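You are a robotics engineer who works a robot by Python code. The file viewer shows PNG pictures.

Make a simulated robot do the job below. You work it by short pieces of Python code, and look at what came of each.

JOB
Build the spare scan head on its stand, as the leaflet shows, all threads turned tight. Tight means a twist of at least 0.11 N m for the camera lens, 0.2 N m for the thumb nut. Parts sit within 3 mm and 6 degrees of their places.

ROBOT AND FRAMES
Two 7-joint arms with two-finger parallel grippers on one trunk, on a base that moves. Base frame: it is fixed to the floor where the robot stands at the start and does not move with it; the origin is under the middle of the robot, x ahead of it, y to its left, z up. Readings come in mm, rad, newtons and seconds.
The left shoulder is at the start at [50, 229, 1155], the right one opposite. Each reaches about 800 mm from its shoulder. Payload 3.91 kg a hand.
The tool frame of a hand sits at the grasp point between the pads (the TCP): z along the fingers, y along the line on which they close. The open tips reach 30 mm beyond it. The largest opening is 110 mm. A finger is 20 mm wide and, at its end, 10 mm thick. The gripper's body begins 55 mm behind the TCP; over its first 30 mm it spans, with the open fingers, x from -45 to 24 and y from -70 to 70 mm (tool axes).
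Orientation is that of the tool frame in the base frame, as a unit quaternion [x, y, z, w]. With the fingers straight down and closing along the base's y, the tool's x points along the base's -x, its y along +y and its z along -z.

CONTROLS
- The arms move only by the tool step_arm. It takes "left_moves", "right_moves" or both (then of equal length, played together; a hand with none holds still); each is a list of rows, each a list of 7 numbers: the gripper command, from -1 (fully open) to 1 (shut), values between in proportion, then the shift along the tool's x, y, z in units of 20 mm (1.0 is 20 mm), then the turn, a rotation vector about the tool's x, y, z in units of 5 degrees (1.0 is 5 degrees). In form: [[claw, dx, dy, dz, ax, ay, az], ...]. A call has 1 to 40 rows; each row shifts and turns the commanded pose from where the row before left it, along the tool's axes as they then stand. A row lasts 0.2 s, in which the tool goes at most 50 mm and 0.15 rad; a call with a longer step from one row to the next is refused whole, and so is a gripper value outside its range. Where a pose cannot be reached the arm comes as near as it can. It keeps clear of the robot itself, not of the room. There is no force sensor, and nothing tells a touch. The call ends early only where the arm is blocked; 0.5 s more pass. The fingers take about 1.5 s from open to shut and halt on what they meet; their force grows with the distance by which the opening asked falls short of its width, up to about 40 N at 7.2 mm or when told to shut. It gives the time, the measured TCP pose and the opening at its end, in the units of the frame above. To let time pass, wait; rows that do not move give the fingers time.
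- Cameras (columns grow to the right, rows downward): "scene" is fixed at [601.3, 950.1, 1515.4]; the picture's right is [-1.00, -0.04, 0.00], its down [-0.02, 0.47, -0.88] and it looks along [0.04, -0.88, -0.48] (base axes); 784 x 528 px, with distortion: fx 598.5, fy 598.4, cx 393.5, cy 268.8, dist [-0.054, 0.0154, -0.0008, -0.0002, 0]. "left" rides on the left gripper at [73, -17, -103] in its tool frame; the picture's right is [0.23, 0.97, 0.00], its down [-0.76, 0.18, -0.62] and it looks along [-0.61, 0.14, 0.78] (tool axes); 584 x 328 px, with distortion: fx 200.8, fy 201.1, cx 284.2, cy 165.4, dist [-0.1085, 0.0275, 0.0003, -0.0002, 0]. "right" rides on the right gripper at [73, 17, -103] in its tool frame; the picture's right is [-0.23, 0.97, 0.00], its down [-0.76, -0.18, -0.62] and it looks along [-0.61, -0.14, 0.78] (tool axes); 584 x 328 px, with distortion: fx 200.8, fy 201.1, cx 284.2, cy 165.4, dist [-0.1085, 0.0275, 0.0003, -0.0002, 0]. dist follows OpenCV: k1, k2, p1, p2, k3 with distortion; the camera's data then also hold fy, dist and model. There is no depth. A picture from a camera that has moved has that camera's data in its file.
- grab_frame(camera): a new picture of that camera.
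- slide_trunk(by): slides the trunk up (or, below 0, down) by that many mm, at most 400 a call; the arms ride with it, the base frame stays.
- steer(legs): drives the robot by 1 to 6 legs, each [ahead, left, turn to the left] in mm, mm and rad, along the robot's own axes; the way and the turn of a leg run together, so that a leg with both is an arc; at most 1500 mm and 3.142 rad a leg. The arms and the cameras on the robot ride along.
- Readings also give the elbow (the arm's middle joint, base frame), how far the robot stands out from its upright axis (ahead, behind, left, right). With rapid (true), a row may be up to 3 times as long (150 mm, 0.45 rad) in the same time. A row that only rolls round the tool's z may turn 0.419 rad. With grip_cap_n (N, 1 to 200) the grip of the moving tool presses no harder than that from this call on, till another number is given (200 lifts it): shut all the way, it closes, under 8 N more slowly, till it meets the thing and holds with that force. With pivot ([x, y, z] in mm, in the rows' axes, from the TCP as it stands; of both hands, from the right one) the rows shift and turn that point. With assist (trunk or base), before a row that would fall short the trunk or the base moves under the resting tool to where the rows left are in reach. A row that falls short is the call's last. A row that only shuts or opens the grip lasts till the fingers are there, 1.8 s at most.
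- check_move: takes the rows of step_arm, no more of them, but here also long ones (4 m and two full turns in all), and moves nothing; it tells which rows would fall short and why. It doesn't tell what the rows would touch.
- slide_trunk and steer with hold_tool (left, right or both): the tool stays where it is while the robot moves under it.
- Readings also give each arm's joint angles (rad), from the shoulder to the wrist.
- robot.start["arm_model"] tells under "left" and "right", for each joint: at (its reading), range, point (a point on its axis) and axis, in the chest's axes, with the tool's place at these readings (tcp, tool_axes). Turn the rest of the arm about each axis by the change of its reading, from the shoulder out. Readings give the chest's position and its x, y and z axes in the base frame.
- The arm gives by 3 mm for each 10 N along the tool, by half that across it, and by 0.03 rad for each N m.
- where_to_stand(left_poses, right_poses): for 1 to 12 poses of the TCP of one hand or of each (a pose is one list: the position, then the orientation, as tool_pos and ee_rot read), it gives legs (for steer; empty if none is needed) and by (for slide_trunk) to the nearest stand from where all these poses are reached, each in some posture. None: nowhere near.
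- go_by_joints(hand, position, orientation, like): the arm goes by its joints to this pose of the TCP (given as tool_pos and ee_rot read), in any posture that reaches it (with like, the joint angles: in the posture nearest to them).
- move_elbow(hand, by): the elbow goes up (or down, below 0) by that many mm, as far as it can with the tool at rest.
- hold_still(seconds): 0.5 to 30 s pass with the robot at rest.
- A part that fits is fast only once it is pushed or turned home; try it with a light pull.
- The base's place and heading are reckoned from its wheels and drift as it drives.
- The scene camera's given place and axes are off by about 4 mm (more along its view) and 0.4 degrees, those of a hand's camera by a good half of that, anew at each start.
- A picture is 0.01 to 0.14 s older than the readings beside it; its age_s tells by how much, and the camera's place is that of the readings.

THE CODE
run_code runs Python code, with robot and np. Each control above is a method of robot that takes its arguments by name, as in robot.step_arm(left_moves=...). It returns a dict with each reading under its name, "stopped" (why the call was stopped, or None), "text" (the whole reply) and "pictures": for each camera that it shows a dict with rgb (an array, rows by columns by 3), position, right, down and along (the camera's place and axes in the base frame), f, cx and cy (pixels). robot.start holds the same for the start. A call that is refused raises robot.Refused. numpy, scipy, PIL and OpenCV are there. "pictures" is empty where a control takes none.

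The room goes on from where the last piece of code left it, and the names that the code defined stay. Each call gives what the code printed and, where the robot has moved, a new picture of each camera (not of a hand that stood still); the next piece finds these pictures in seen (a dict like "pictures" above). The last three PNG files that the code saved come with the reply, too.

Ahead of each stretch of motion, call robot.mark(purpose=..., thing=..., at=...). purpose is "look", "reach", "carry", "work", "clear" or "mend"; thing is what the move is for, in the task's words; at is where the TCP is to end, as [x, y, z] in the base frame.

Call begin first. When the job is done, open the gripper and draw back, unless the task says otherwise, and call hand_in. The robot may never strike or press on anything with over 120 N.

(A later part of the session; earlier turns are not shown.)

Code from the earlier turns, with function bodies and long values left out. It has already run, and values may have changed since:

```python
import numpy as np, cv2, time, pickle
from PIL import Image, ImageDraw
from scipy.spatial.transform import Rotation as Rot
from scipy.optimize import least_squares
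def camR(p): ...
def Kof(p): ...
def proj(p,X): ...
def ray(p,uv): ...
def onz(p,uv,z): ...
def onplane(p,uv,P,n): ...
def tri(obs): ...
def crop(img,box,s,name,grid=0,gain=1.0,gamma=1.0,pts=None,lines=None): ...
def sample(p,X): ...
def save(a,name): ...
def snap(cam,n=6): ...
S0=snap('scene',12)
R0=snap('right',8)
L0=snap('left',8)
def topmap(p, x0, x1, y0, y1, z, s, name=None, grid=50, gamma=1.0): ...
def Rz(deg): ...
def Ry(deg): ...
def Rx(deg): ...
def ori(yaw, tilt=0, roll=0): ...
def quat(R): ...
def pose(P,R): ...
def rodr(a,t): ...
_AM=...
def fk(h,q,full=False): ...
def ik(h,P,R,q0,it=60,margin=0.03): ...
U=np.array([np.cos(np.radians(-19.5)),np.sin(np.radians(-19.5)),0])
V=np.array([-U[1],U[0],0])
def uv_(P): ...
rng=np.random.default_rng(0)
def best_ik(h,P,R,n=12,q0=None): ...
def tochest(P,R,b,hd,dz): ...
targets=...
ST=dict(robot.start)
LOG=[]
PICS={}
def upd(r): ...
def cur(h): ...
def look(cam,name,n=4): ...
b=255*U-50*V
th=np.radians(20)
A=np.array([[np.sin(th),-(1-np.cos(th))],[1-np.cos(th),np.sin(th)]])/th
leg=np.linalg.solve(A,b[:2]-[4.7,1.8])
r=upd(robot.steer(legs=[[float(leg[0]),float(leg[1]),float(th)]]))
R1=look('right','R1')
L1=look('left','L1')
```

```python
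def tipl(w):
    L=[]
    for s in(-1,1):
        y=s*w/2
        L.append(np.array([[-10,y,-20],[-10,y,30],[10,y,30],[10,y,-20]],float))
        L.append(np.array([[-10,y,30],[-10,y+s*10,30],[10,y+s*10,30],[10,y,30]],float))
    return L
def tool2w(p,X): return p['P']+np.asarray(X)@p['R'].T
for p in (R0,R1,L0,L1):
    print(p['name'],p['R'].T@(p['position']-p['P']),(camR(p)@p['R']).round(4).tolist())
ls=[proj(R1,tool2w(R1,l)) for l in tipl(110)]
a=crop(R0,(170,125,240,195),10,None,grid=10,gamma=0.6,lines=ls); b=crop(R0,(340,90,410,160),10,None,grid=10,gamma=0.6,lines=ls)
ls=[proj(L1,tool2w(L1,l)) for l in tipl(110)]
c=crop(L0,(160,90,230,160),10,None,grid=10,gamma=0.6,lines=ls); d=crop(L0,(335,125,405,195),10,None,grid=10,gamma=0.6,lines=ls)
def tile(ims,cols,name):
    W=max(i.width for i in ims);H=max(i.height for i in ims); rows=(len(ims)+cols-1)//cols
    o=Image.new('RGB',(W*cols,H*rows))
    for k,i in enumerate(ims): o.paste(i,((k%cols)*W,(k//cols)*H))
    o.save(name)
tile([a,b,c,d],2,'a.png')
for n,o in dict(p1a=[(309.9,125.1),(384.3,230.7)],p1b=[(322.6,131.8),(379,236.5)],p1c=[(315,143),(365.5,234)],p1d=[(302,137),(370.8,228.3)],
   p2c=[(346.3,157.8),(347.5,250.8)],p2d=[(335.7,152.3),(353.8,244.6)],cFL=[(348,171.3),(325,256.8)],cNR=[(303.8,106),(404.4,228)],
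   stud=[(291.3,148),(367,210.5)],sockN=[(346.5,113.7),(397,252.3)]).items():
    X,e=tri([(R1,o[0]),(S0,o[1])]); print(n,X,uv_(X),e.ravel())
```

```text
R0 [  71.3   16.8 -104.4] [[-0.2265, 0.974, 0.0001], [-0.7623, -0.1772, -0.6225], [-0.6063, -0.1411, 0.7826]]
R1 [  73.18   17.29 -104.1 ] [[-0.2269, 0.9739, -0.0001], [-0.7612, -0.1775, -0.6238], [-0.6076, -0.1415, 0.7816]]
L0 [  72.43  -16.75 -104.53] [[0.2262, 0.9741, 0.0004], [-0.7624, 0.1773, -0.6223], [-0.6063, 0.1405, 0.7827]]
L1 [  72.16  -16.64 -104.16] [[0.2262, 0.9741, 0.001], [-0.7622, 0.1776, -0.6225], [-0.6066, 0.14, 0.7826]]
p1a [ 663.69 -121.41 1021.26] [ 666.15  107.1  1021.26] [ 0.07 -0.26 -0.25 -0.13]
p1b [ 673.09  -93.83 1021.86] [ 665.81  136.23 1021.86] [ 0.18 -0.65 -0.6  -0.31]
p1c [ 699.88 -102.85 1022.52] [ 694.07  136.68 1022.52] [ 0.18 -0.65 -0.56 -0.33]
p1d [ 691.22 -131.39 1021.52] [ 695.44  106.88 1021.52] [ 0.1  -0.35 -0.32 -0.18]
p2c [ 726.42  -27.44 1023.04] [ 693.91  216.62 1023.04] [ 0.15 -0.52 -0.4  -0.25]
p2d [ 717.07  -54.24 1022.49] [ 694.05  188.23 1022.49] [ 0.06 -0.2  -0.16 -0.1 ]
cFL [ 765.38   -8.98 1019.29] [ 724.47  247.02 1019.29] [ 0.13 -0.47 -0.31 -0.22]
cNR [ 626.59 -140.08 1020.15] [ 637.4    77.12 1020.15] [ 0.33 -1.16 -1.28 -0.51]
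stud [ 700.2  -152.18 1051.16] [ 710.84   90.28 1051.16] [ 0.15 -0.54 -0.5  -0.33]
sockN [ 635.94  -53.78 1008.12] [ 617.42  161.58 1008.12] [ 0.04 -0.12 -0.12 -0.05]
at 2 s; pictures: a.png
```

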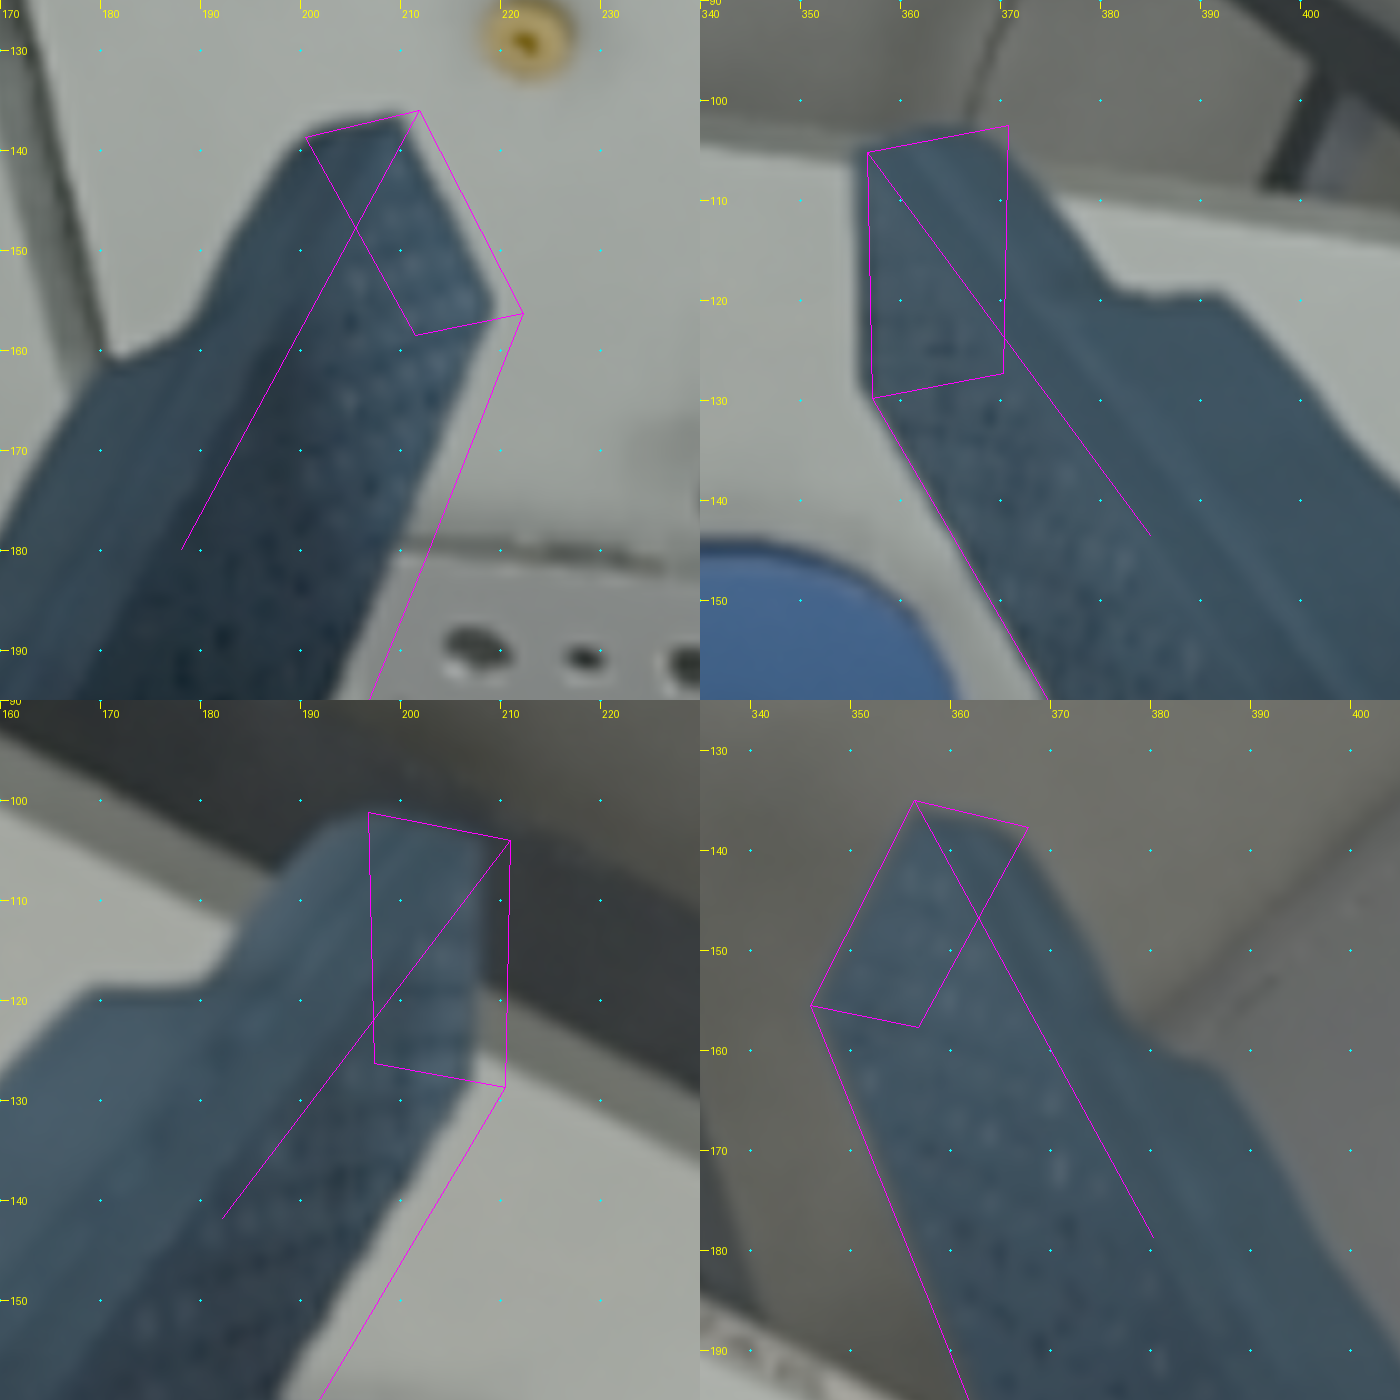

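```python
lib3=r'''
from scipy.spatial.transform import Slerp
from scipy.ndimage import gaussian_filter1d
CMD={}; GW={'left':110.,'right':110.}
def gcmd(w): return float(np.clip(1-2*w/110,-1,1))
def rows_of(start,poses,ws):
    P,R=start; rows=[]
    for (P2,R2),w in zip(poses,ws):
        d=R.T@(P2-P)/20; a=np.degrees(Rot.from_matrix(R.T@R2).as_rotvec())/5
        rows.append([gcmd(w)]+[float(x) for x in d]+[float(x) for x in a]); P,R=P2,R2
    return rows
def plan(start,wps,v=45,w=0.135,blend=25,ease=True,n=None,vend=None):
    # dense polyline in (pos,quat), corners rounded, sampled by time
    pts=[start]+list(wps); D=[]; 
    for (P0,R0),(P1,R1) in zip(pts[:-1],pts[1:]):
        T=max(np.linalg.norm(P1-P0)/v,Rot.from_matrix(R0.T@R1).magnitude()/w,1e-3)
        m=max(int(T*60),2); s=np.arange(m)/m
        rv=Rot.from_matrix(R0.T@R1).as_rotvec()
        qs=(Rot.from_matrix(R0)*Rot.from_rotvec(s[:,None]*rv)).as_quat()
        D.append(np.c_[P0+s[:,None]*(P1-P0),qs])
    D.append(np.r_[pts[-1][0],quat(pts[-1][1])][None]); D=np.concatenate(D)
    for i in range(1,len(D)):
        if D[i,3:]@D[i-1,3:]<0: D[i,3:]*=-1
    if len(pts)>2 and blend>0:
        sg=blend/v*60; k=min(int(4*sg)+1,len(D)-1)
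        E=np.concatenate([2*D[0]-D[k:0:-1],D,2*D[-1]-D[-2:-k-2:-1]])
        D=gaussian_filter1d(E,sg,axis=0,mode='nearest')[k:-k]; 
    Rs=Rot.from_quat(D[:,3:])
    dt=np.maximum(np.linalg.norm(np.diff(D[:,:3],axis=0),axis=1)/v,(Rs[:-1].inv()*Rs[1:]).magnitude()/w)+1e-9
    t=np.r_[0,np.cumsum(dt)]; T=t[-1]
    if n is None: n=int(np.ceil(T+(1.2 if ease and T>1 else 0)))
    n=max(n,1); sp=np.ones(n)
    if ease and n>=3: sp[0]=0.5; sp[-1]=0.35
    if ease and n>=6: sp[-2]=0.75; 
    while T*sp.max()/sp.sum()>1.08:
        sp=np.insert(sp,len(sp)//2,1.); n+=1
    tt=np.cumsum(sp)/sp.sum()*T
    out=[]
    for x in tt:
        d=np.array([np.interp(x,t,D[:,j]) for j in range(7)]); out.append((d[:3],Rot.from_quat(d[3:]).as_matrix()))
    out[-1]=(np.array(pts[-1][0],float),pts[-1][1])
    return out
OFF={'right':np.array([73,17,-103.]),'left':np.array([73,-17,-103.])}
def fkw(h):
    p,r=fk(h,ST[h+'_joint angles']); C=Rot.from_matrix(np.array(ST['chest axes']).T).as_matrix()
    return C@p+ST['chest position'],C@r
def report(h):
    P,R=cur(h); Pc,Rc=CMD[h]; Pf,Rf=fkw(h)
    print(f"{h} t={ST['t']} P={P} err={P-Pc} rot_err(deg,tool)={np.degrees(Rot.from_matrix(Rc.T@R).as_rotvec())} fk-cmd={Pf-Pc} w={ST[h+'_width']} q={np.array(ST[h+'_joint angles'])} elbow={ST[h+'_elbow']} chest={ST['chest position']} stopped={ST['stopped']}")
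def send(h,poses,ws,check=False,quiet=False,**kw):
    rows=rows_of(CMD[h],poses,ws)
    if check:
        r=robot.check_move(**{h+'_moves':rows}); print(len(rows),'rows:',r['text']); return r
    for i in range(0,len(rows),40):
        r=upd(robot.step_arm(**{h+'_moves':rows[i:i+40]},**kw)); j=min(i+40,len(rows))-1
        CMD[h]=poses[j]; GW[h]=ws[j]; LOG.append((h,poses[j],{k:v for k,v in r.items() if k!='pictures'}))
        if r['stopped']:
            print(r['text']); break
    if not quiet: report(h)
    return r
def move(h,wps,width=None,wfrom=0.0,check=False,quiet=False,kw={},**pk):
    wps=[(np.array(P,float),R) for P,R in wps]
    ps=plan(CMD[h],wps,**pk); n=len(ps)
    ws=[GW[h] if (width is None or i<wfrom*n) else width for i in range(n)]
    return send(h,ps,ws,check,quiet,**kw)
def grip(h,width,n=1,**kw): return send(h,[CMD[h]]*n,[width]*n,**kw)
'''
open('lib3.py','w').write(lib3); exec(lib3)
CMD['right']=(np.array([569.9,-184.5,1263.0]),ori(21.1)); CMD['left']=(np.array([439.7,58.4,1189.4]),ori(21.1))
print(fkw('right'),fkw('left'))
print(onz(R1,[[125.2,114.7],[134.3,118.7],[134.3,125.5],[140.3,147.7],[148,147.5],[151,154.3]],836))
Rg=ori(-20,15); pre=np.array([802,-622,872.])-Rg[:,2]*120
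move('right',[([680,-450,1130],ori(-5,10)),(pre,Rg)],width=60,check=True)
```

```text
(array([ 568.04, -184.28, 1263.16]), array([[-0.93, -0.36,  0.  ],
       [-0.36,  0.93, -0.  ],
       [-0.  , -0.  , -1.  ]])) (array([ 438.31,   58.45, 1189.24]), array([[-0.93, -0.36, -0.  ],
       [-0.36,  0.93,  0.  ],
       [ 0.  ,  0.  , -1.  ]]))
[[ 788.9  -632.86  836.  ]
 [ 799.35 -607.6   836.  ]
 [ 823.16 -614.92  836.  ]
 [ 906.54 -620.29  836.  ]
 [ 902.24 -592.42  836.  ]
 [ 929.68 -589.5   836.  ]]
14 rows: right hand would fall short: row 7, 8, 9 (row 7: joint 1, 6 at its end (1 is at the shoulder); short by 29.0 mm and 0.052 rad; another posture of the arm reaches the last pose; with assist the robot looks for a place from which the rows are in reach)
at 2 s; pictures: scene
```

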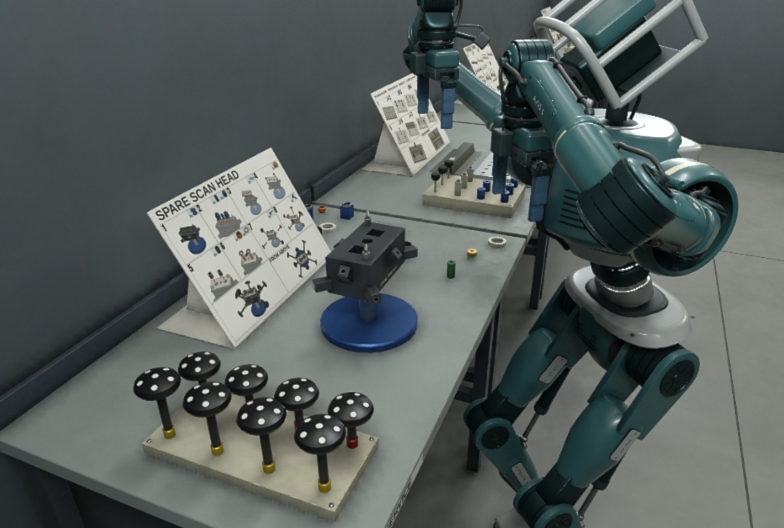

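```python
for wp in ([],[([740,-350,1150],ori(0,15))],[([740,-330,1100],ori(0,20))],[([700,-330,1080],ori(0,10))],[([760,-420,1130],ori(-10,25))]):
    print(wp and wp[0][0]); move('right',wp+[(pre,Rg)],width=60,check=True)
def w2c(P,R):
    C=Rot.from_matrix(np.array(ST['chest axes']).T).as_matrix(); return C.T@(np.array(P,float)-ST['chest position']),C.T@R
def swivel(h,P,R,step=10,dz=0,show=True):
    # all arm postures over the elbow's circle
    p,r=w2c(np.array(P,float)-[0,0,dz],R); m=_AM[h]; out=[]
    for i in range(120):
        q=rng.uniform(m['rng'][:,0],m['rng'][:,1]); q,ep,er=ik(h,p,r,q,it=40,margin=0.0)
        if ep<0.5 and er<0.005:
            _,_,pts,_=fk(h,q,True); S,E,W=pts[1],pts[3],pts[5]; a=(W-S)/np.linalg.norm(W-S)
            up=np.array([0,0,1.])-a*a[2]; up/=np.linalg.norm(up); out_=np.cross(a,up)*(1 if h=='right' else -1)
            out.append((np.degrees(np.arctan2((E-S)@out_,(E-S)@up)),np.minimum(q-m['rng'][:,0],m['rng'][:,1]-q).min(),q))
    out.sort(key=lambda o:(o[2][5]>0,o[0]))
    if show:
        last=-999
        for o in out:
            if abs(o[0]-last)>=step: print(f'{o[0]:6.0f} {o[1]:.2f}',o[2]); last=o[0]
    return out
_=swivel('right',pre,Rg,20); print(); _=swivel('right',[680,-115,1090],ori(-20,15),20)
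```

```text
[]
14 rows: every row is in reach
[740, -350, 1150]
14 rows: every row is in reach
[740, -330, 1100]
15 rows: every row is in reach
[700, -330, 1080]
14 rows: every row is in reach
[760, -420, 1130]
14 rows: every row is in reach
  -132 0.08 [ 1.09  0.34  1.14  1.55 -0.81 -1.92 -0.83]
   -87 0.58 [ 1.64  0.23  1.57  1.55 -1.41 -1.43 -1.08]
   -40 0.55 [ 2.2   0.35  2.02  1.55 -2.04 -0.86 -0.98]
   -15 0.29 [ 2.48  0.51  2.22  1.55 -2.58 -0.63 -0.68]
    16 0.08 [ 2.81  0.76  2.41  1.55  2.78 -0.59 -0.02]
    52 0.52 [ 0.13  2.04 -0.64  1.55  1.98 -0.9   0.45]
    80 0.76 [ 0.87  1.79 -0.98  1.55  1.58 -1.25  0.54]
   102 0.49 [ 2.21  1.77 -2.02  1.55  1.32 -1.51  0.5 ]
   125 0.00 [ 2.97  1.95 -2.47  1.55  1.03 -1.77  0.4 ]
   147 0.02 [ 0.18  0.97  0.65  1.55  0.69 -1.99  0.2 ]
  -129 0.11 [1.12 0.33 1.17 1.55 2.29 1.9  2.29]
  -103 0.39 [1.44 0.24 1.41 1.55 1.93 1.62 2.12]
   -65 0.66 [1.9  0.26 1.79 1.55 1.47 1.16 2.06]
   -37 0.53 [2.23 0.37 2.04 1.55 1.06 0.83 2.18]
   -17 0.36 [2.46 0.5  2.2  1.55 0.61 0.64 2.43]
    10 0.01 [ 2.75  0.71  2.38  1.55 -0.18  0.57  3.  ]
    55 0.33 [ 0.18  2.01 -0.65  1.55 -1.22  0.94 -2.67]
    78 0.40 [ 0.79  1.8  -0.93  1.55 -1.54  1.23 -2.61]
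   100 0.09 [-1.06  1.38  1.22  1.55 -1.79  1.49 -2.63]
   148 0.02 [ 0.19  0.97  0.65  1.55 -2.46  1.99 -2.94]

    27 0.01 [ 2.68  0.25 -2.56  1.92  2.3  -1.01  1.65]
    48 0.30 [ 2.47  0.47 -2.27  1.92  2.02 -1.26  1.83]
    74 0.06 [-1.06  2.51  1.35  1.92  1.75 -1.62  1.95]
    94 0.10 [ 1.73  0.63 -1.37  1.92  1.55 -1.91  1.97]
    28 0.02 [ 2.67  0.26 -2.54  1.92 -0.86  1.02 -1.48]
    62 0.00 [-0.87  2.57  1.12  1.92 -1.28  1.45 -1.23]
    86 0.21 [ 1.87  0.65 -1.53  1.92 -1.51  1.8  -1.17]
at 2 s; pictures: scene
```

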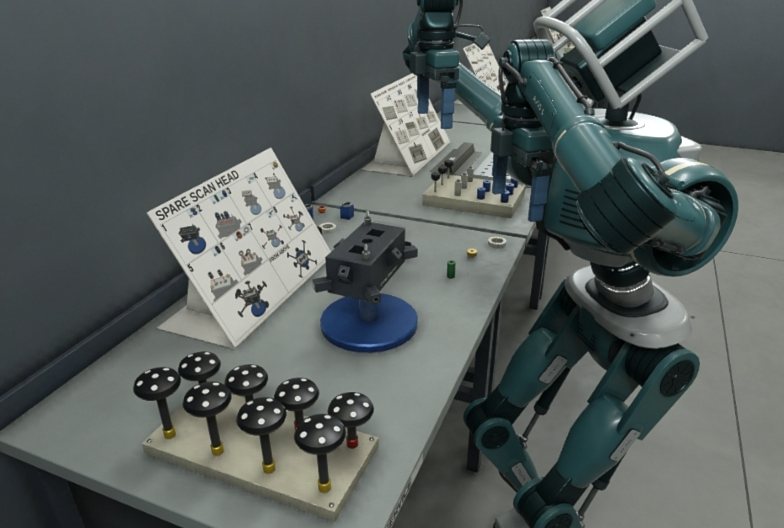

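```python
robot.mark(purpose='reach',thing='camera module',at=[804,-624,860])
r=move('right',[(pre,Rg)],width=60)
R2=look('right','R2'); S2=look('scene','S2')
print(R2['R'].T@(R2['position']-R2['P']))
crop(R2,(100,0,584,220),2.9,'a.png',grid=20,gamma=0.7)
```

```text
right t=5.5 P=[ 773.6 -610.5  988.2] err=[0.79 0.88 0.29] rot_err(deg,tool)=[ 0.04  0.06 -0.04] fk-cmd=[0.54 0.06 0.16] w=59.4 q=[ 2.14  1.77 -1.97  1.55 -1.81  1.5  -2.63] elbow=[432.0, -623.9, 1126.7] chest=[222.1, -130.1, 1156.0] stopped=None
[  72.48   17.97 -104.63]
at 5 s; pictures: scene, right, a.png
```

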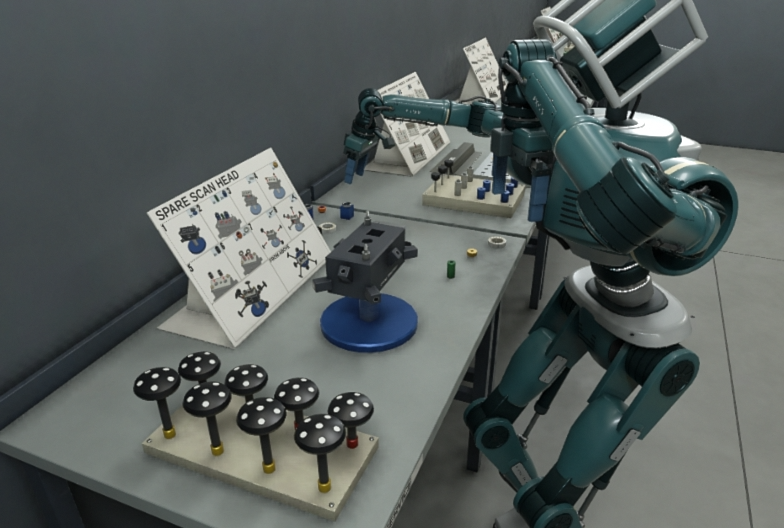

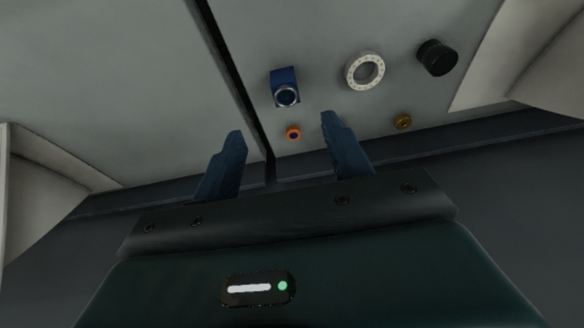

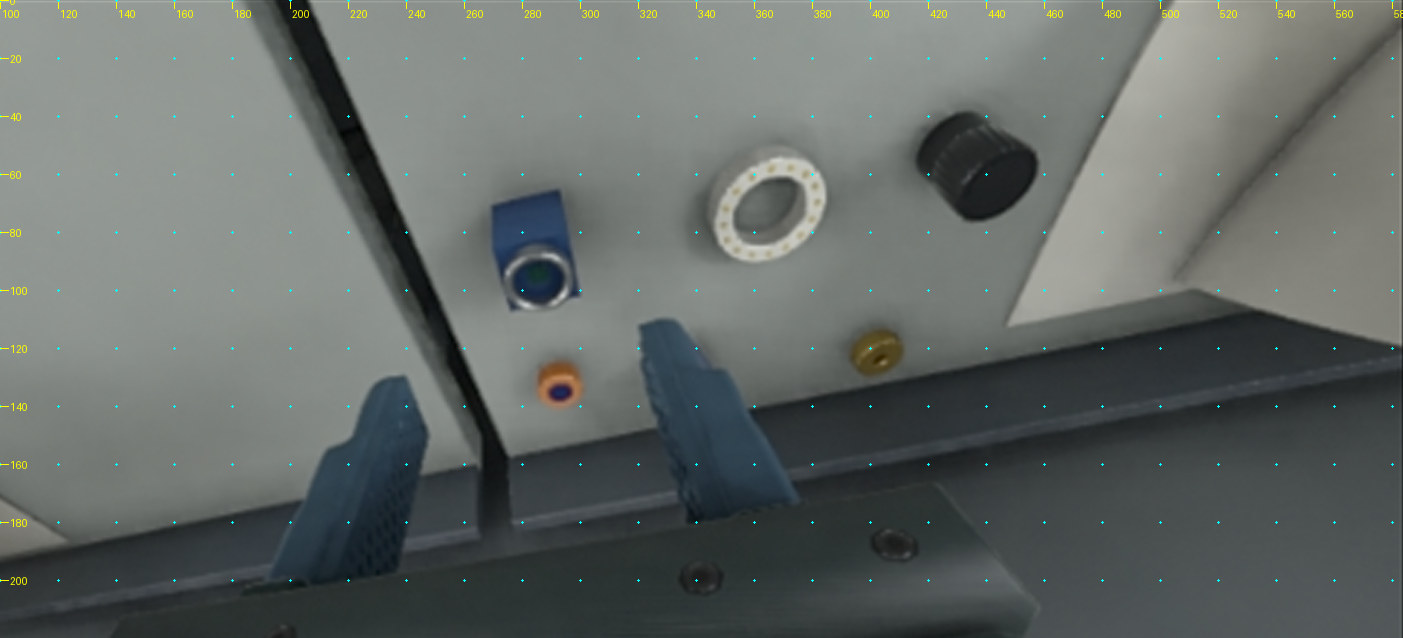

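```python
a=crop(R2,(260,58,310,115),13,None,grid=5,gamma=0.6); b=crop(R2,(275,115,325,150),13,None,grid=5,gamma=0.7)
c=crop(R2,(338,45,392,95),13,None,grid=5,gamma=0.9); d=crop(R2,(410,32,464,82),13,None,grid=5,gamma=0.45)
tile([a,b,c,d],2,'a.png')
a=crop(R2,(385,105,420,140),18,None,grid=5,gamma=0.6); b=crop(S0,(335,195,360,225),21,None,grid=5,gamma=0.7)
tile([a,b],2,'b.png')
```

```text
at 5 s; pictures: a.png, b.png
```

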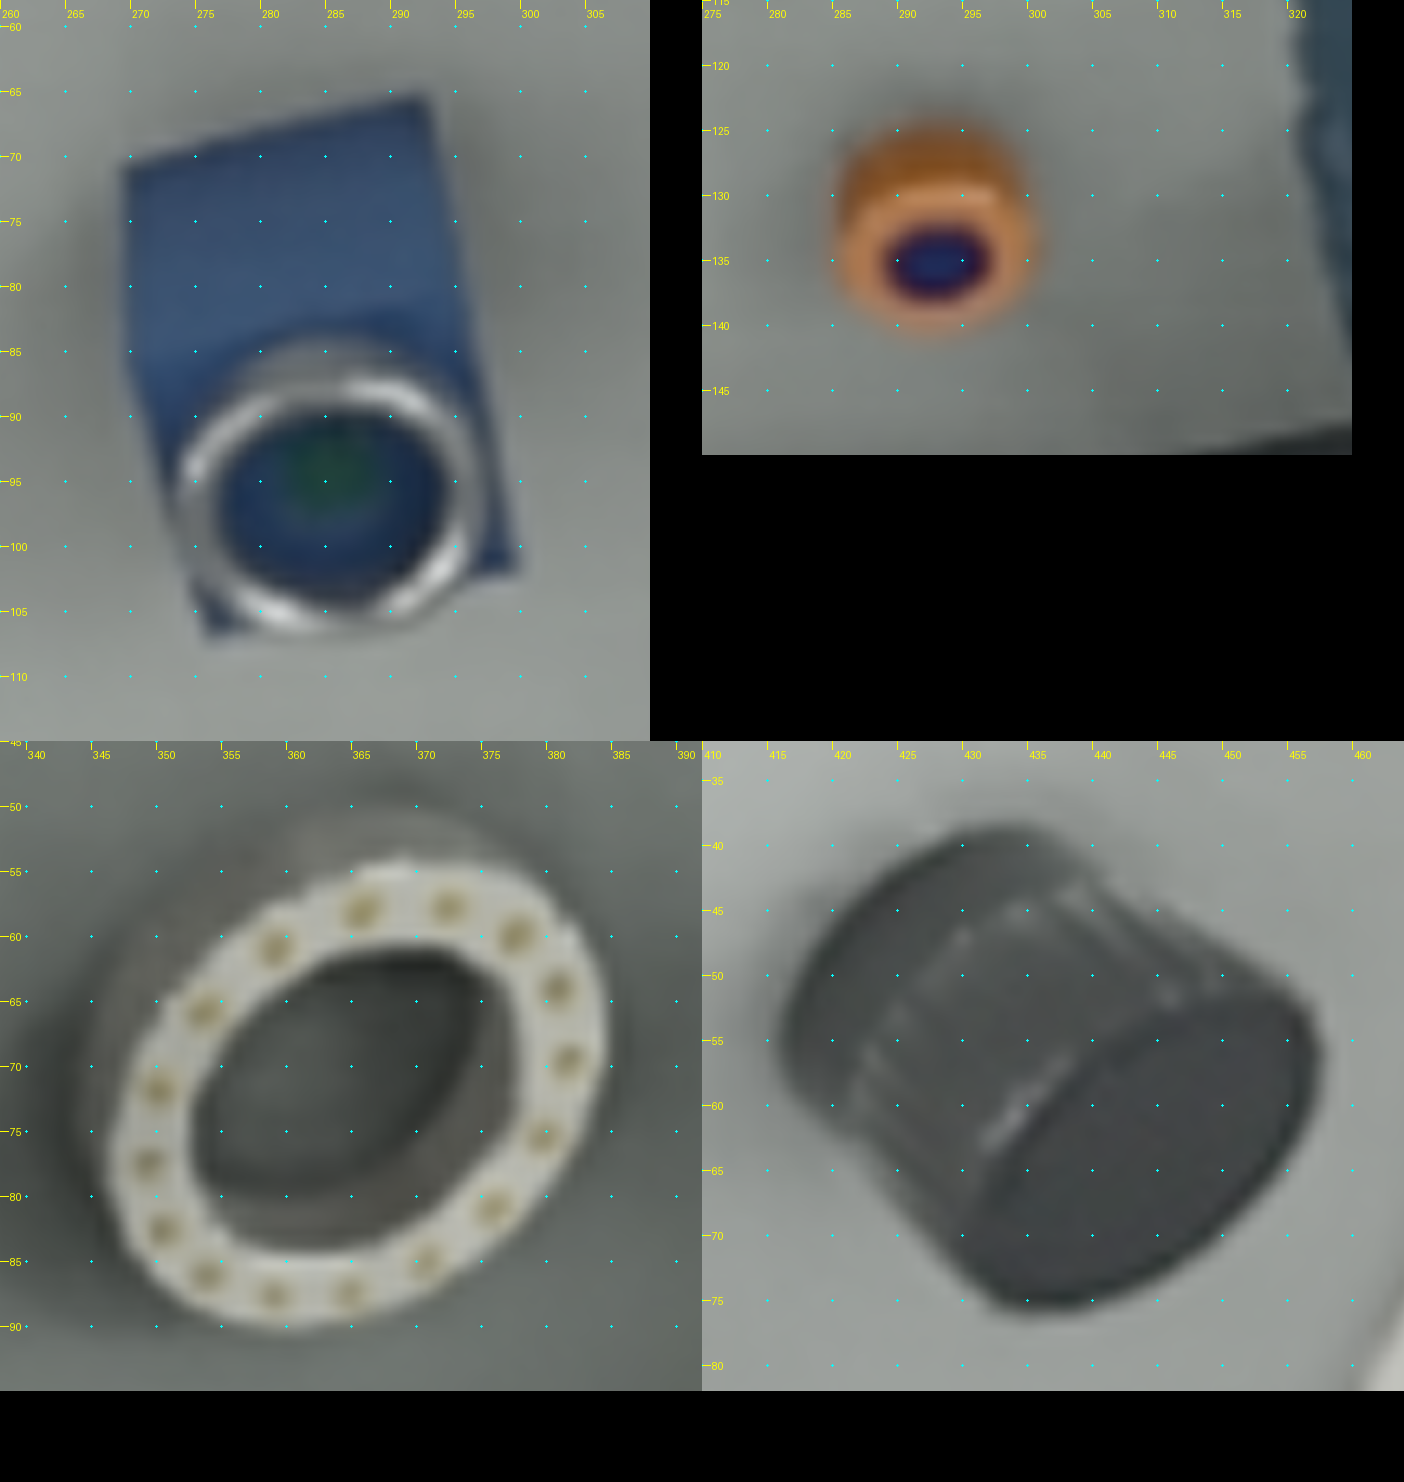

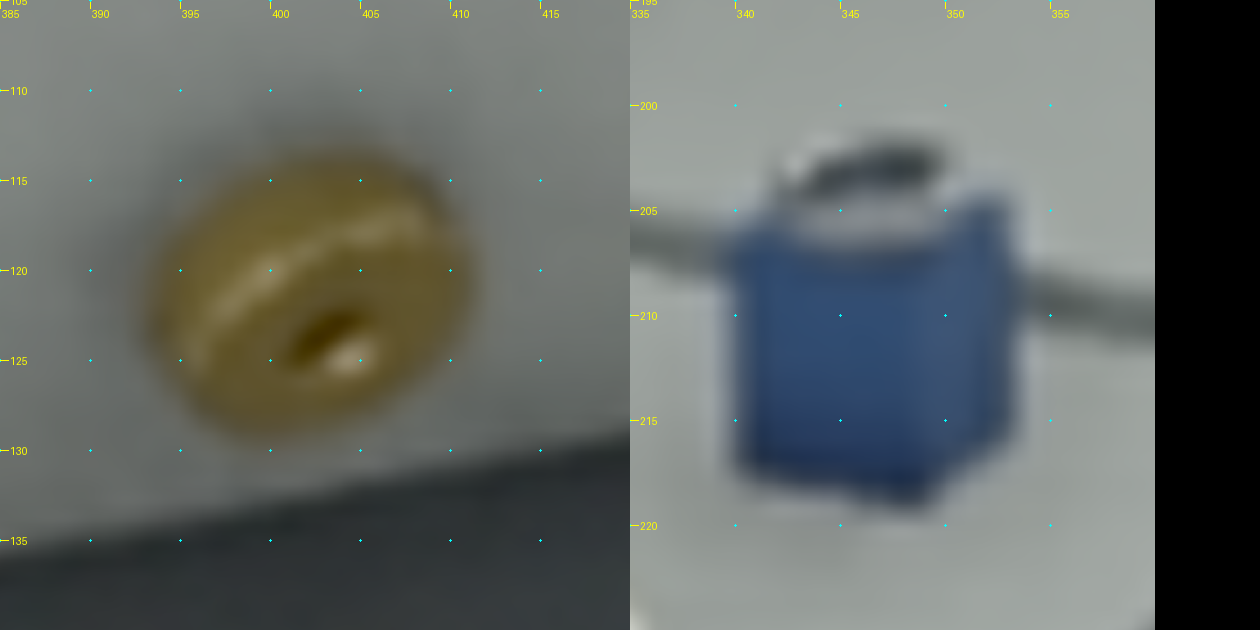

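```python
lib4=r'''
from scipy.sparse import lil_matrix
RCT={h:camR(p)@p['R'] for h,p in(('right',PICS['R0']),('left',PICS['L0']))}   # tool -> camera, nominal
OFFM={'right':np.array([72.3,17.3,-104.4]),'left':np.array([72.3,-16.8,-104.4])}
OBS={}; FOBS=[]; CAL=dict(right=np.zeros(6),left=np.zeros(6),scene=np.zeros(6)); DRIFT={}; NOISE={}; PT={}; STAND={}
def toolpose(p):
    h=p['cam']; R=camR(p).T@RCT[h]; R=Rot.from_matrix([R,R,p['R']]).mean().as_matrix()
    return 0.5*(p['P']+p['position']-R@OFFM[h]),R
def standof(p): return p.get('stand',1)
def dmat(d): return Rz(d[2]),np.array([d[0],d[1],0.])
def camtool(h,c=None):
    c=CAL[h] if c is None else c
    return OFFM[h]+c[:3],RCT[h]@Rot.from_rotvec(np.radians(c[3:])).as_matrix().T
def mkcam(p,pos,Rc):
    q=dict(p); q['position']=pos; q['right'],q['down'],q['along']=Rc; return q
def truetool(p,noise=None,drift=None):
    if '_tp' not in p: p['_tp']=toolpose(p)
    P,R=p['_tp']; n=NOISE.get(p['name'],np.zeros(6)) if noise is None else noise
    d=DRIFT.get(standof(p),np.zeros(3)) if drift is None else drift
    P=P+n[:3]; R=Rot.from_rotvec(np.radians(n[3:])).as_matrix()@R
    A,t=dmat(d); c=np.array([700.,-75,0]); return A@(P-c)+c+t,A@R
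def C(p,cal=None,noise=None,drift=None):
    if isinstance(p,str): p=PICS[p]
    h=p['cam']; c=CAL[h] if cal is None else cal
    if h=='scene': return mkcam(p,p['position']+c[:3],camR(p)@Rot.from_rotvec(np.radians(c[3:])).as_matrix().T)
    P,R=truetool(p,noise,drift); o,Rc=camtool(h,c)
    q=mkcam(p,P+R@o,Rc@R.T); q['P'],q['R']=P,R; return q
def T(p,cal=None):
    # the same picture with the tool frame as its world
    if isinstance(p,str): p=PICS[p]
    o,Rc=camtool(p['cam'],cal); return mkcam(p,o,Rc)
def add(pic,sig=0.35,**kw):
    for k,uv in kw.items(): OBS.setdefault(k,{})[pic]=(np.array(uv,float),sig)
EXTRA=[]
REF=[1]
def BA(show=True,thr=0.7):
    names=[k for k in OBS if len(OBS[k])>=2]
    pics=sorted({n for k in names for n in OBS[k]}); hp=[n for n in pics if PICS[n]['cam']!='scene']
    stands=sorted({standof(PICS[n]) for n in hp}-{REF[0]})
    for k in names:
        if k not in PT: PT[k]=tri([(C(n),o[0]) for n,o in OBS[k].items()])[0]
    x0=np.concatenate([CAL['right'],CAL['left'],CAL['scene']]+[DRIFT.get(s,np.zeros(3)) for s in stands]+[NOISE.get(n,np.zeros(6)) for n in hp]+[PT[k] for k in names])
    by={n:[(i,OBS[k][n][0],OBS[k][n][1],k) for i,k in enumerate(names) if n in OBS[k]] for n in pics}
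    arr={n:(np.array([b[0] for b in by[n]]),np.array([b[1] for b in by[n]]),np.array([b[2] for b in by[n]])) for n in pics}
    i1=18+3*len(stands); i2=i1+6*len(hp)
    def unpack(x):
        return dict(right=x[:6],left=x[6:12],scene=x[12:18]),{s:x[18+3*i:21+3*i] for i,s in enumerate(stands)},{n:x[i1+6*i:i1+6*i+6] for i,n in enumerate(hp)},x[i2:].reshape(-1,3)
    cache={}
    def f(x):
        cal,dr,no,X=unpack(x); r=[]
        for n in pics:
            p=PICS[n]; idx,uv,sg=arr[n]; d=dr.get(standof(p),np.zeros(3)); nn=no.get(n,np.zeros(6))
            key=np.concatenate([cal[p['cam']],d,nn,X[idx].ravel()]).tobytes()
            c=cache.setdefault(n,{})
            if key not in c:
                if len(c)>400: c.clear()
                c[key]=((proj(C(p,cal[p['cam']],nn,d),X[idx])-uv)/sg[:,None]).ravel()
            r.append(c[key])
        for h in('right','left'):
            F=[o for o in FOBS if o[0]==h]
            if F:
                q=T(PICS['R0' if h=='right' else 'L0'],cal[h]); r.append(((proj(q,np.array([o[1] for o in F]))-np.array([o[2] for o in F]))/np.array([o[3] for o in F])[:,None]).ravel())
            r.append(cal[h]/[2,2,2,.25,.25,.25])
        r.append(cal['scene']/[5,8,6,.5,.5,.5])
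        for s in stands: r.append(dr[s]/[10,10,1])
        for n in hp: r.append(no[n]/[.35,.35,.35,.05,.05,.05])
        D=dict(zip(names,X))
        for e in EXTRA: r.append(np.atleast_1d(e(D)))
        return np.concatenate(r)
    s=least_squares(f,x0,loss='soft_l1',f_scale=2,x_scale='jac',max_nfev=25)
    cal,dr,no,X=unpack(s.x); CAL.update(cal); DRIFT.update(dr); NOISE.update(no); PT.update(zip(names,X))
    sd=np.sqrt(np.diag(np.linalg.pinv(s.jac.T@s.jac)))
    if show:
        print('cost',s.cost,'n',len(s.fun)-len(s.x)); 
        for i,h in enumerate(cal): print(h,cal[h],'+-',sd[6*i:6*i+6])
        print('drift',dr)
        for n in pics:
            idx,uv,sg=arr[n]; e=proj(C(n),X[idx])-uv
            print(n,no.get(n,''),'rms %.2f'%np.sqrt((e**2).mean()),[(names[i],ee.round(1).tolist()) for i,ee in zip(idx,e) if np.abs(ee).max()>thr])
    global SD; SD=dict(zip(names,sd[i2:].reshape(-1,3)))
def show(*ks):
    for k in ks or PT: print(k,PT[k],'uv',uv_(PT[k])[:2],'sd',SD.get(k))
'''
open('lib4.py','w').write(lib4); exec(lib4)
for n in('R0','L0','S0'): PICS[n]['stand']=0
add('R2',m1bNR=(269.2,70.4),m1bNL=(292.9,65.0),m1tNR=(269.6,86.0),m1tFR=(275.8,107.7),m1tFL=(300.2,102.1),m1ring=(285.3,96.7),cap=(293.1,135.2),ring2=(365.6,73.2),lens2=(443.3,64),nut2=(403.6,124))
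add('R1',m1bNR=(125.2,114.7),m1bNL=(134.3,118.7),m1bFL=(134.3,125.5),m1tNR=(117.7,119.6),m1tFL=(127.3,131.6),m1ring=(121.5,126.6),cap=(124.3,143.7),ring2=(159.3,137.6),lens2=(180.8,148.6),
   p1a=(309.9,125.1),p1b=(322.6,131.8),p1c=(315,143),p1d=(302,137),p2c=(346.3,157.8),p2d=(335.7,152.3),cFL=(348,171.3),studR=(291.3,148),sockN=(346.5,113.7),hole=(329.3,142.3),laser=(239.8,21.8),plate=(169.3,94.6))
add('S0',m1bNL=(349,219.6),m1bFL=(339.8,218),m1bNR=(353.4,216.5),m1tNR=(353.2,204.2),m1tFL=(339.6,206),m1ring=(346.6,203),cap=(321.6,206.6),ring2=(327,225.5),
   p1a=(384.3,230.7),p1b=(379,236.5),p1c=(365.5,234),p1d=(370.8,228.3),p2c=(347.5,250.8),p2d=(353.8,244.6),cFL=(325,256.8),studR=(367,210.5),sockN=(397,252.3),hole=(366.5,240.4),
   ring1=(496.7,240),nut1=(471.6,250.5),laser=(451,261.4))
add('R0',ring1=(190,112.3),nut1=(222.5,129.3),laser=(262.8,143),plate=(228.3,190.7))
add('L0',sig=0.6,ring1=(10.5,56.5),nut1=(66.3,98.8),laser=(111.3,132.8),m1ring=(28.5,188),cap=(39,195.6),ring2=(72.3,194.3),plate=(72,168.3))
FOBS+=[('right',[10,-55,30],(210.2,135.9),.7),('right',[-10,-55,30],(219.6,155.6),.7),('right',[10,55,30],(355.4,104.8),.7),('right',[-10,55,30],(355.8,129),.7),
       ('left',[10,-55,30],(208.2,104),.7),('left',[-10,-55,30],(207.6,128),.7),('left',[10,55,30],(356,135.6),.7),('left',[-10,55,30],(346.3,155.2),.7)]
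t0=time.time(); BA(); show(); print(time.time()-t0)
```

```text
cost 16.696096511214353 n 69
right [ 0.03  1.15  0.74 -0.   -0.15  0.04] +- [0.55 0.45 0.7  0.1  0.15 0.12]
left [-0.8   1.38  2.41  0.05 -0.17 -0.09] +- [0.58 0.51 0.7  0.15 0.18 0.13]
scene [-8.73  2.88 -1.86 -0.3  -0.23  0.41] +- [3.6  5.59 4.22 0.18 0.25 0.16]
drift {0: array([-0.86,  7.21,  0.67])}
L0 [ 0.03 -0.01  0.01 -0.   -0.01  0.01] rms 0.19 []
R0 [-0.03  0.01  0.01 -0.    0.    0.  ] rms 0.12 []
R1 [ 0.11 -0.02  0.04  0.01 -0.01 -0.01] rms 0.17 []
R2 [-0.07  0.   -0.05 -0.01  0.    0.  ] rms 0.07 []
S0  rms 0.13 []
m1bNR [ 787.12 -628.05  838.22] uv [ 951.62 -329.28] sd [1.4  1.05 2.57]
m1bNL [ 796.43 -600.8   840.39] uv [ 951.29 -300.48] sd [1.4  0.82 2.41]
m1tNR [ 785.69 -626.84  875.72] uv [ 949.87 -328.62] sd [1.44 1.09 2.43]
m1tFL [ 822.06 -609.9   876.52] uv [ 978.49 -300.51] sd [1.63 0.89 2.19]
m1ring [ 802.99 -618.29  882.  ] uv [ 963.32 -314.78] sd [1.54 0.98 2.26]
cap [ 881.39 -652.66  856.24] uv [1048.7  -321.01] sd [2.06 1.22 2.29]
ring2 [ 847.63 -531.22  851.07] uv [ 976.34 -217.8 ] sd [1.46 0.71 1.82]
lens2 [ 864.85 -457.02  875.8 ] uv [ 967.8  -142.11] sd [1.42 0.93 1.52]
m1bFL [ 822.96 -611.52  838.7 ] uv [ 979.88 -301.74] sd [1.85 2.2  2.72]
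p1a [ 663.65 -120.81 1024.75] uv [665.91 107.65] sd [1.32 0.98 1.89]
p1b [ 673.02  -93.44 1025.15] uv [665.61 136.57] sd [1.38 1.07 1.89]
p1c [ 699.81 -102.38 1025.8 ] uv [693.85 137.09] sd [1.45 1.06 1.88]
p1d [ 691.18 -130.72 1024.98] uv [695.17 107.5 ] sd [1.4  0.98 1.88]
p2c [ 726.26  -27.38 1025.92] uv [693.74 216.62] sd [1.61 1.37 1.92]
p2d [ 716.95  -54.04 1025.52] uv [693.87 188.38] sd [1.55 1.25 1.91]
cFL [ 765.25   -8.93 1022.06] uv [724.34 247.03] sd [1.74 1.48 1.95]
studR [ 700.03 -151.39 1054.52] uv [710.41  90.96] sd [1.4  0.9  1.81]
sockN [ 635.93  -53.64 1011.32] uv [617.36 161.71] sd [1.32 1.2  1.94]
hole [ 694.97  -74.04 1025.28] uv [679.82 162.19] sd [1.46 1.16 1.89]
laser [ 521.04 -281.95  876.71] uv [585.27 -91.85] sd [1.04 1.08 2.26]
plate [ 705.77 -470.66  853.93] uv [ 822.4  -208.07] sd [2.13 2.23 3.5 ]
ring1 [ 394.63 -461.03  848.97] uv [ 525.89 -302.86] sd [1.24 2.5  3.11]
nut1 [ 464.77 -389.98  852.37] uv [ 568.29 -212.47] sd [1.25 2.02 2.7 ]
1.6588733196258545
at 5 s; pictures: none, as the robot has not moved
```

```python
c=C('R1'); ls=[]
for d in (0,12,24):
    ls.append(proj(c,np.array([PT[k]-[0,0,d] for k in('p1a','p1b','p1c','p1d','p1a')])))
a=crop(R1,(283,118,338,155),24,'a.png',grid=5,gamma=0.45,gain=1.3,pts=np.array(ls)[:,2:4])
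c=C('S0'); s=PT['studR']
crop(S0,(355,205,380,265),18,'b.png',grid=5,gamma=0.7,pts=proj(c,np.array([s-[0,0,d] for d in (0,5,10,15,20,25,30)])))
```

```text
at 5 s; pictures: a.png, b.png
```

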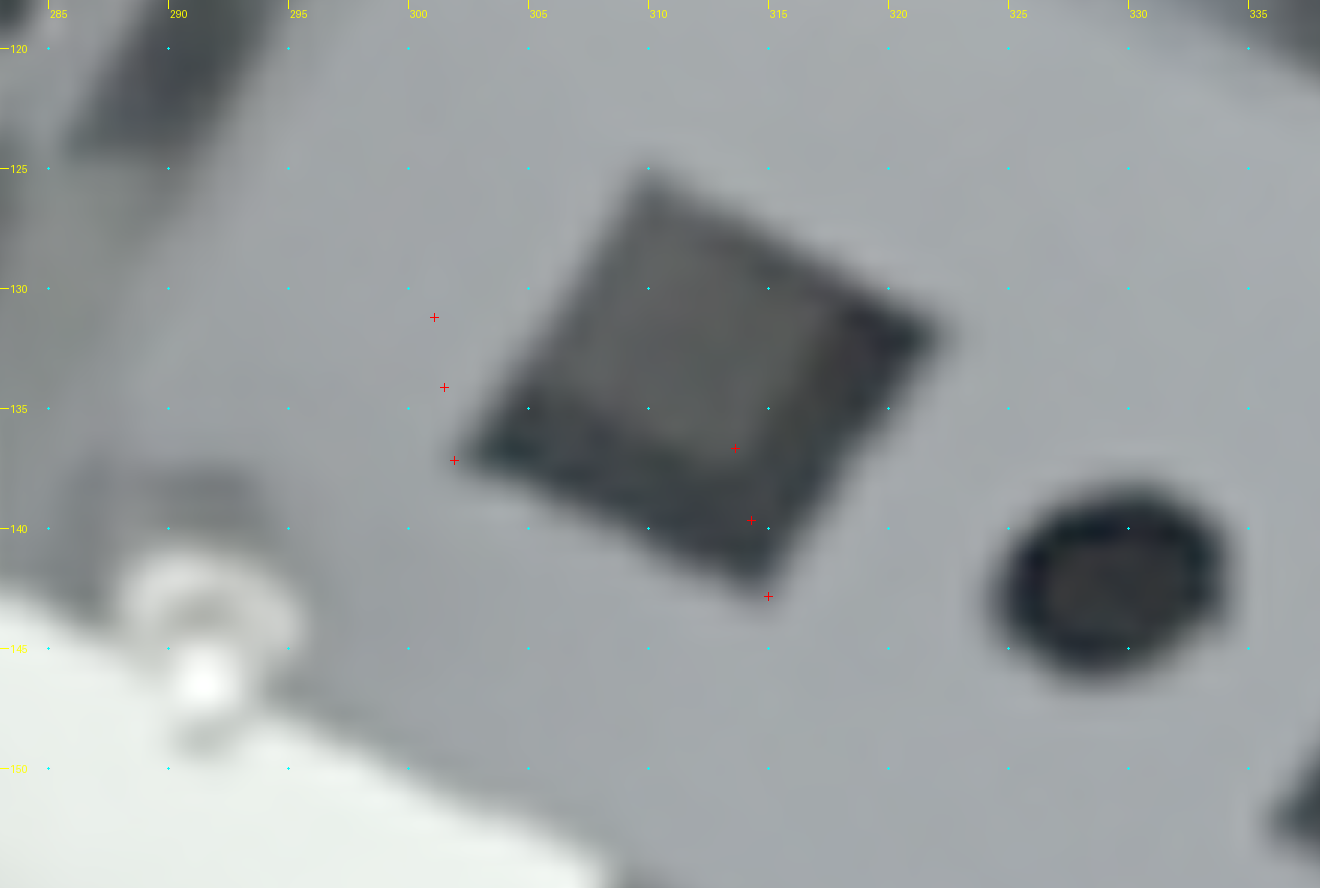

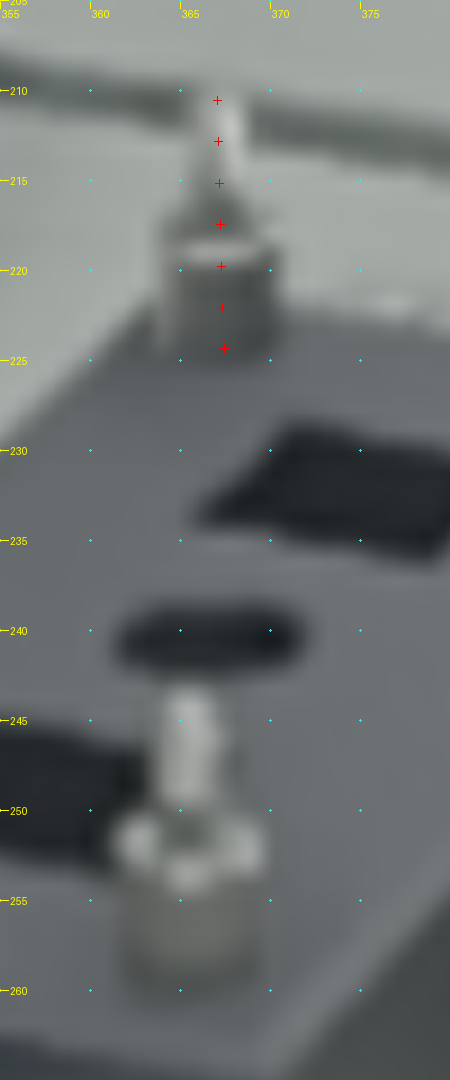

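```python
def tipat(X,R,dz=30): return (np.array(X,float)-R[:,2]*dz,R)
Rg=ori(-19,15)
g=tipat([803.6,-619.0,868.0],Rg)
r=move('right',[(g[0]-Rg[:,2]*30,Rg),g],width=46,v=30,blend=8)
R3=look('right','R3')
def boxl(c,yaw,a,b,h0,h1):
    R=Rz(yaw); k=np.array([[-1,-1],[1,-1],[1,1],[-1,1],[-1,-1]])*[a/2,b/2]
    lo=np.c_[k,np.full(5,h0)]@R.T+c; hi=np.c_[k,np.full(5,h1)]@R.T+c
    return [lo,hi]+[np.array([lo[i],hi[i]]) for i in range(4)]
def circ(c,r,n=(0,0,1),m=48):
    n=np.array(n,float); n/=np.linalg.norm(n); a=np.cross(n,[1,0,0] if abs(n[0])<.9 else [0,1,0]); a/=np.linalg.norm(a); b=np.cross(n,a)
    t=np.linspace(0,2*np.pi,m+1)[:,None]; return np.array(c,float)+r*(np.cos(t)*a+np.sin(t)*b)
c=C('R3')
crop(R3,(225,70,345,180),10,'a.png',grid=5,gamma=0.6,lines=[proj(c,l) for l in boxl([803.8,-619,839.5],-19,28.5,28.5,0,36.5)]+[proj(T('R3'),l) for l in tipl(R3['w'])])
crop(R3,(100,0,584,220),2.9,'b.png',grid=20,gamma=0.7)
```

```text
right t=6.9 P=[ 796.6 -616.2  897. ] err=[0.34 0.27 0.02] rot_err(deg,tool)=[0.02 0.2  0.4 ] fk-cmd=[ 0.01 -0.87  0.15] w=45.5 q=[ 1.97  1.66 -2.17  1.41 -1.7   1.14 -2.64] elbow=[457.2, -618.0, 1141.0] chest=[222.1, -130.2, 1156.0] stopped=None
at 7 s; pictures: scene, right, a.png, b.png
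```

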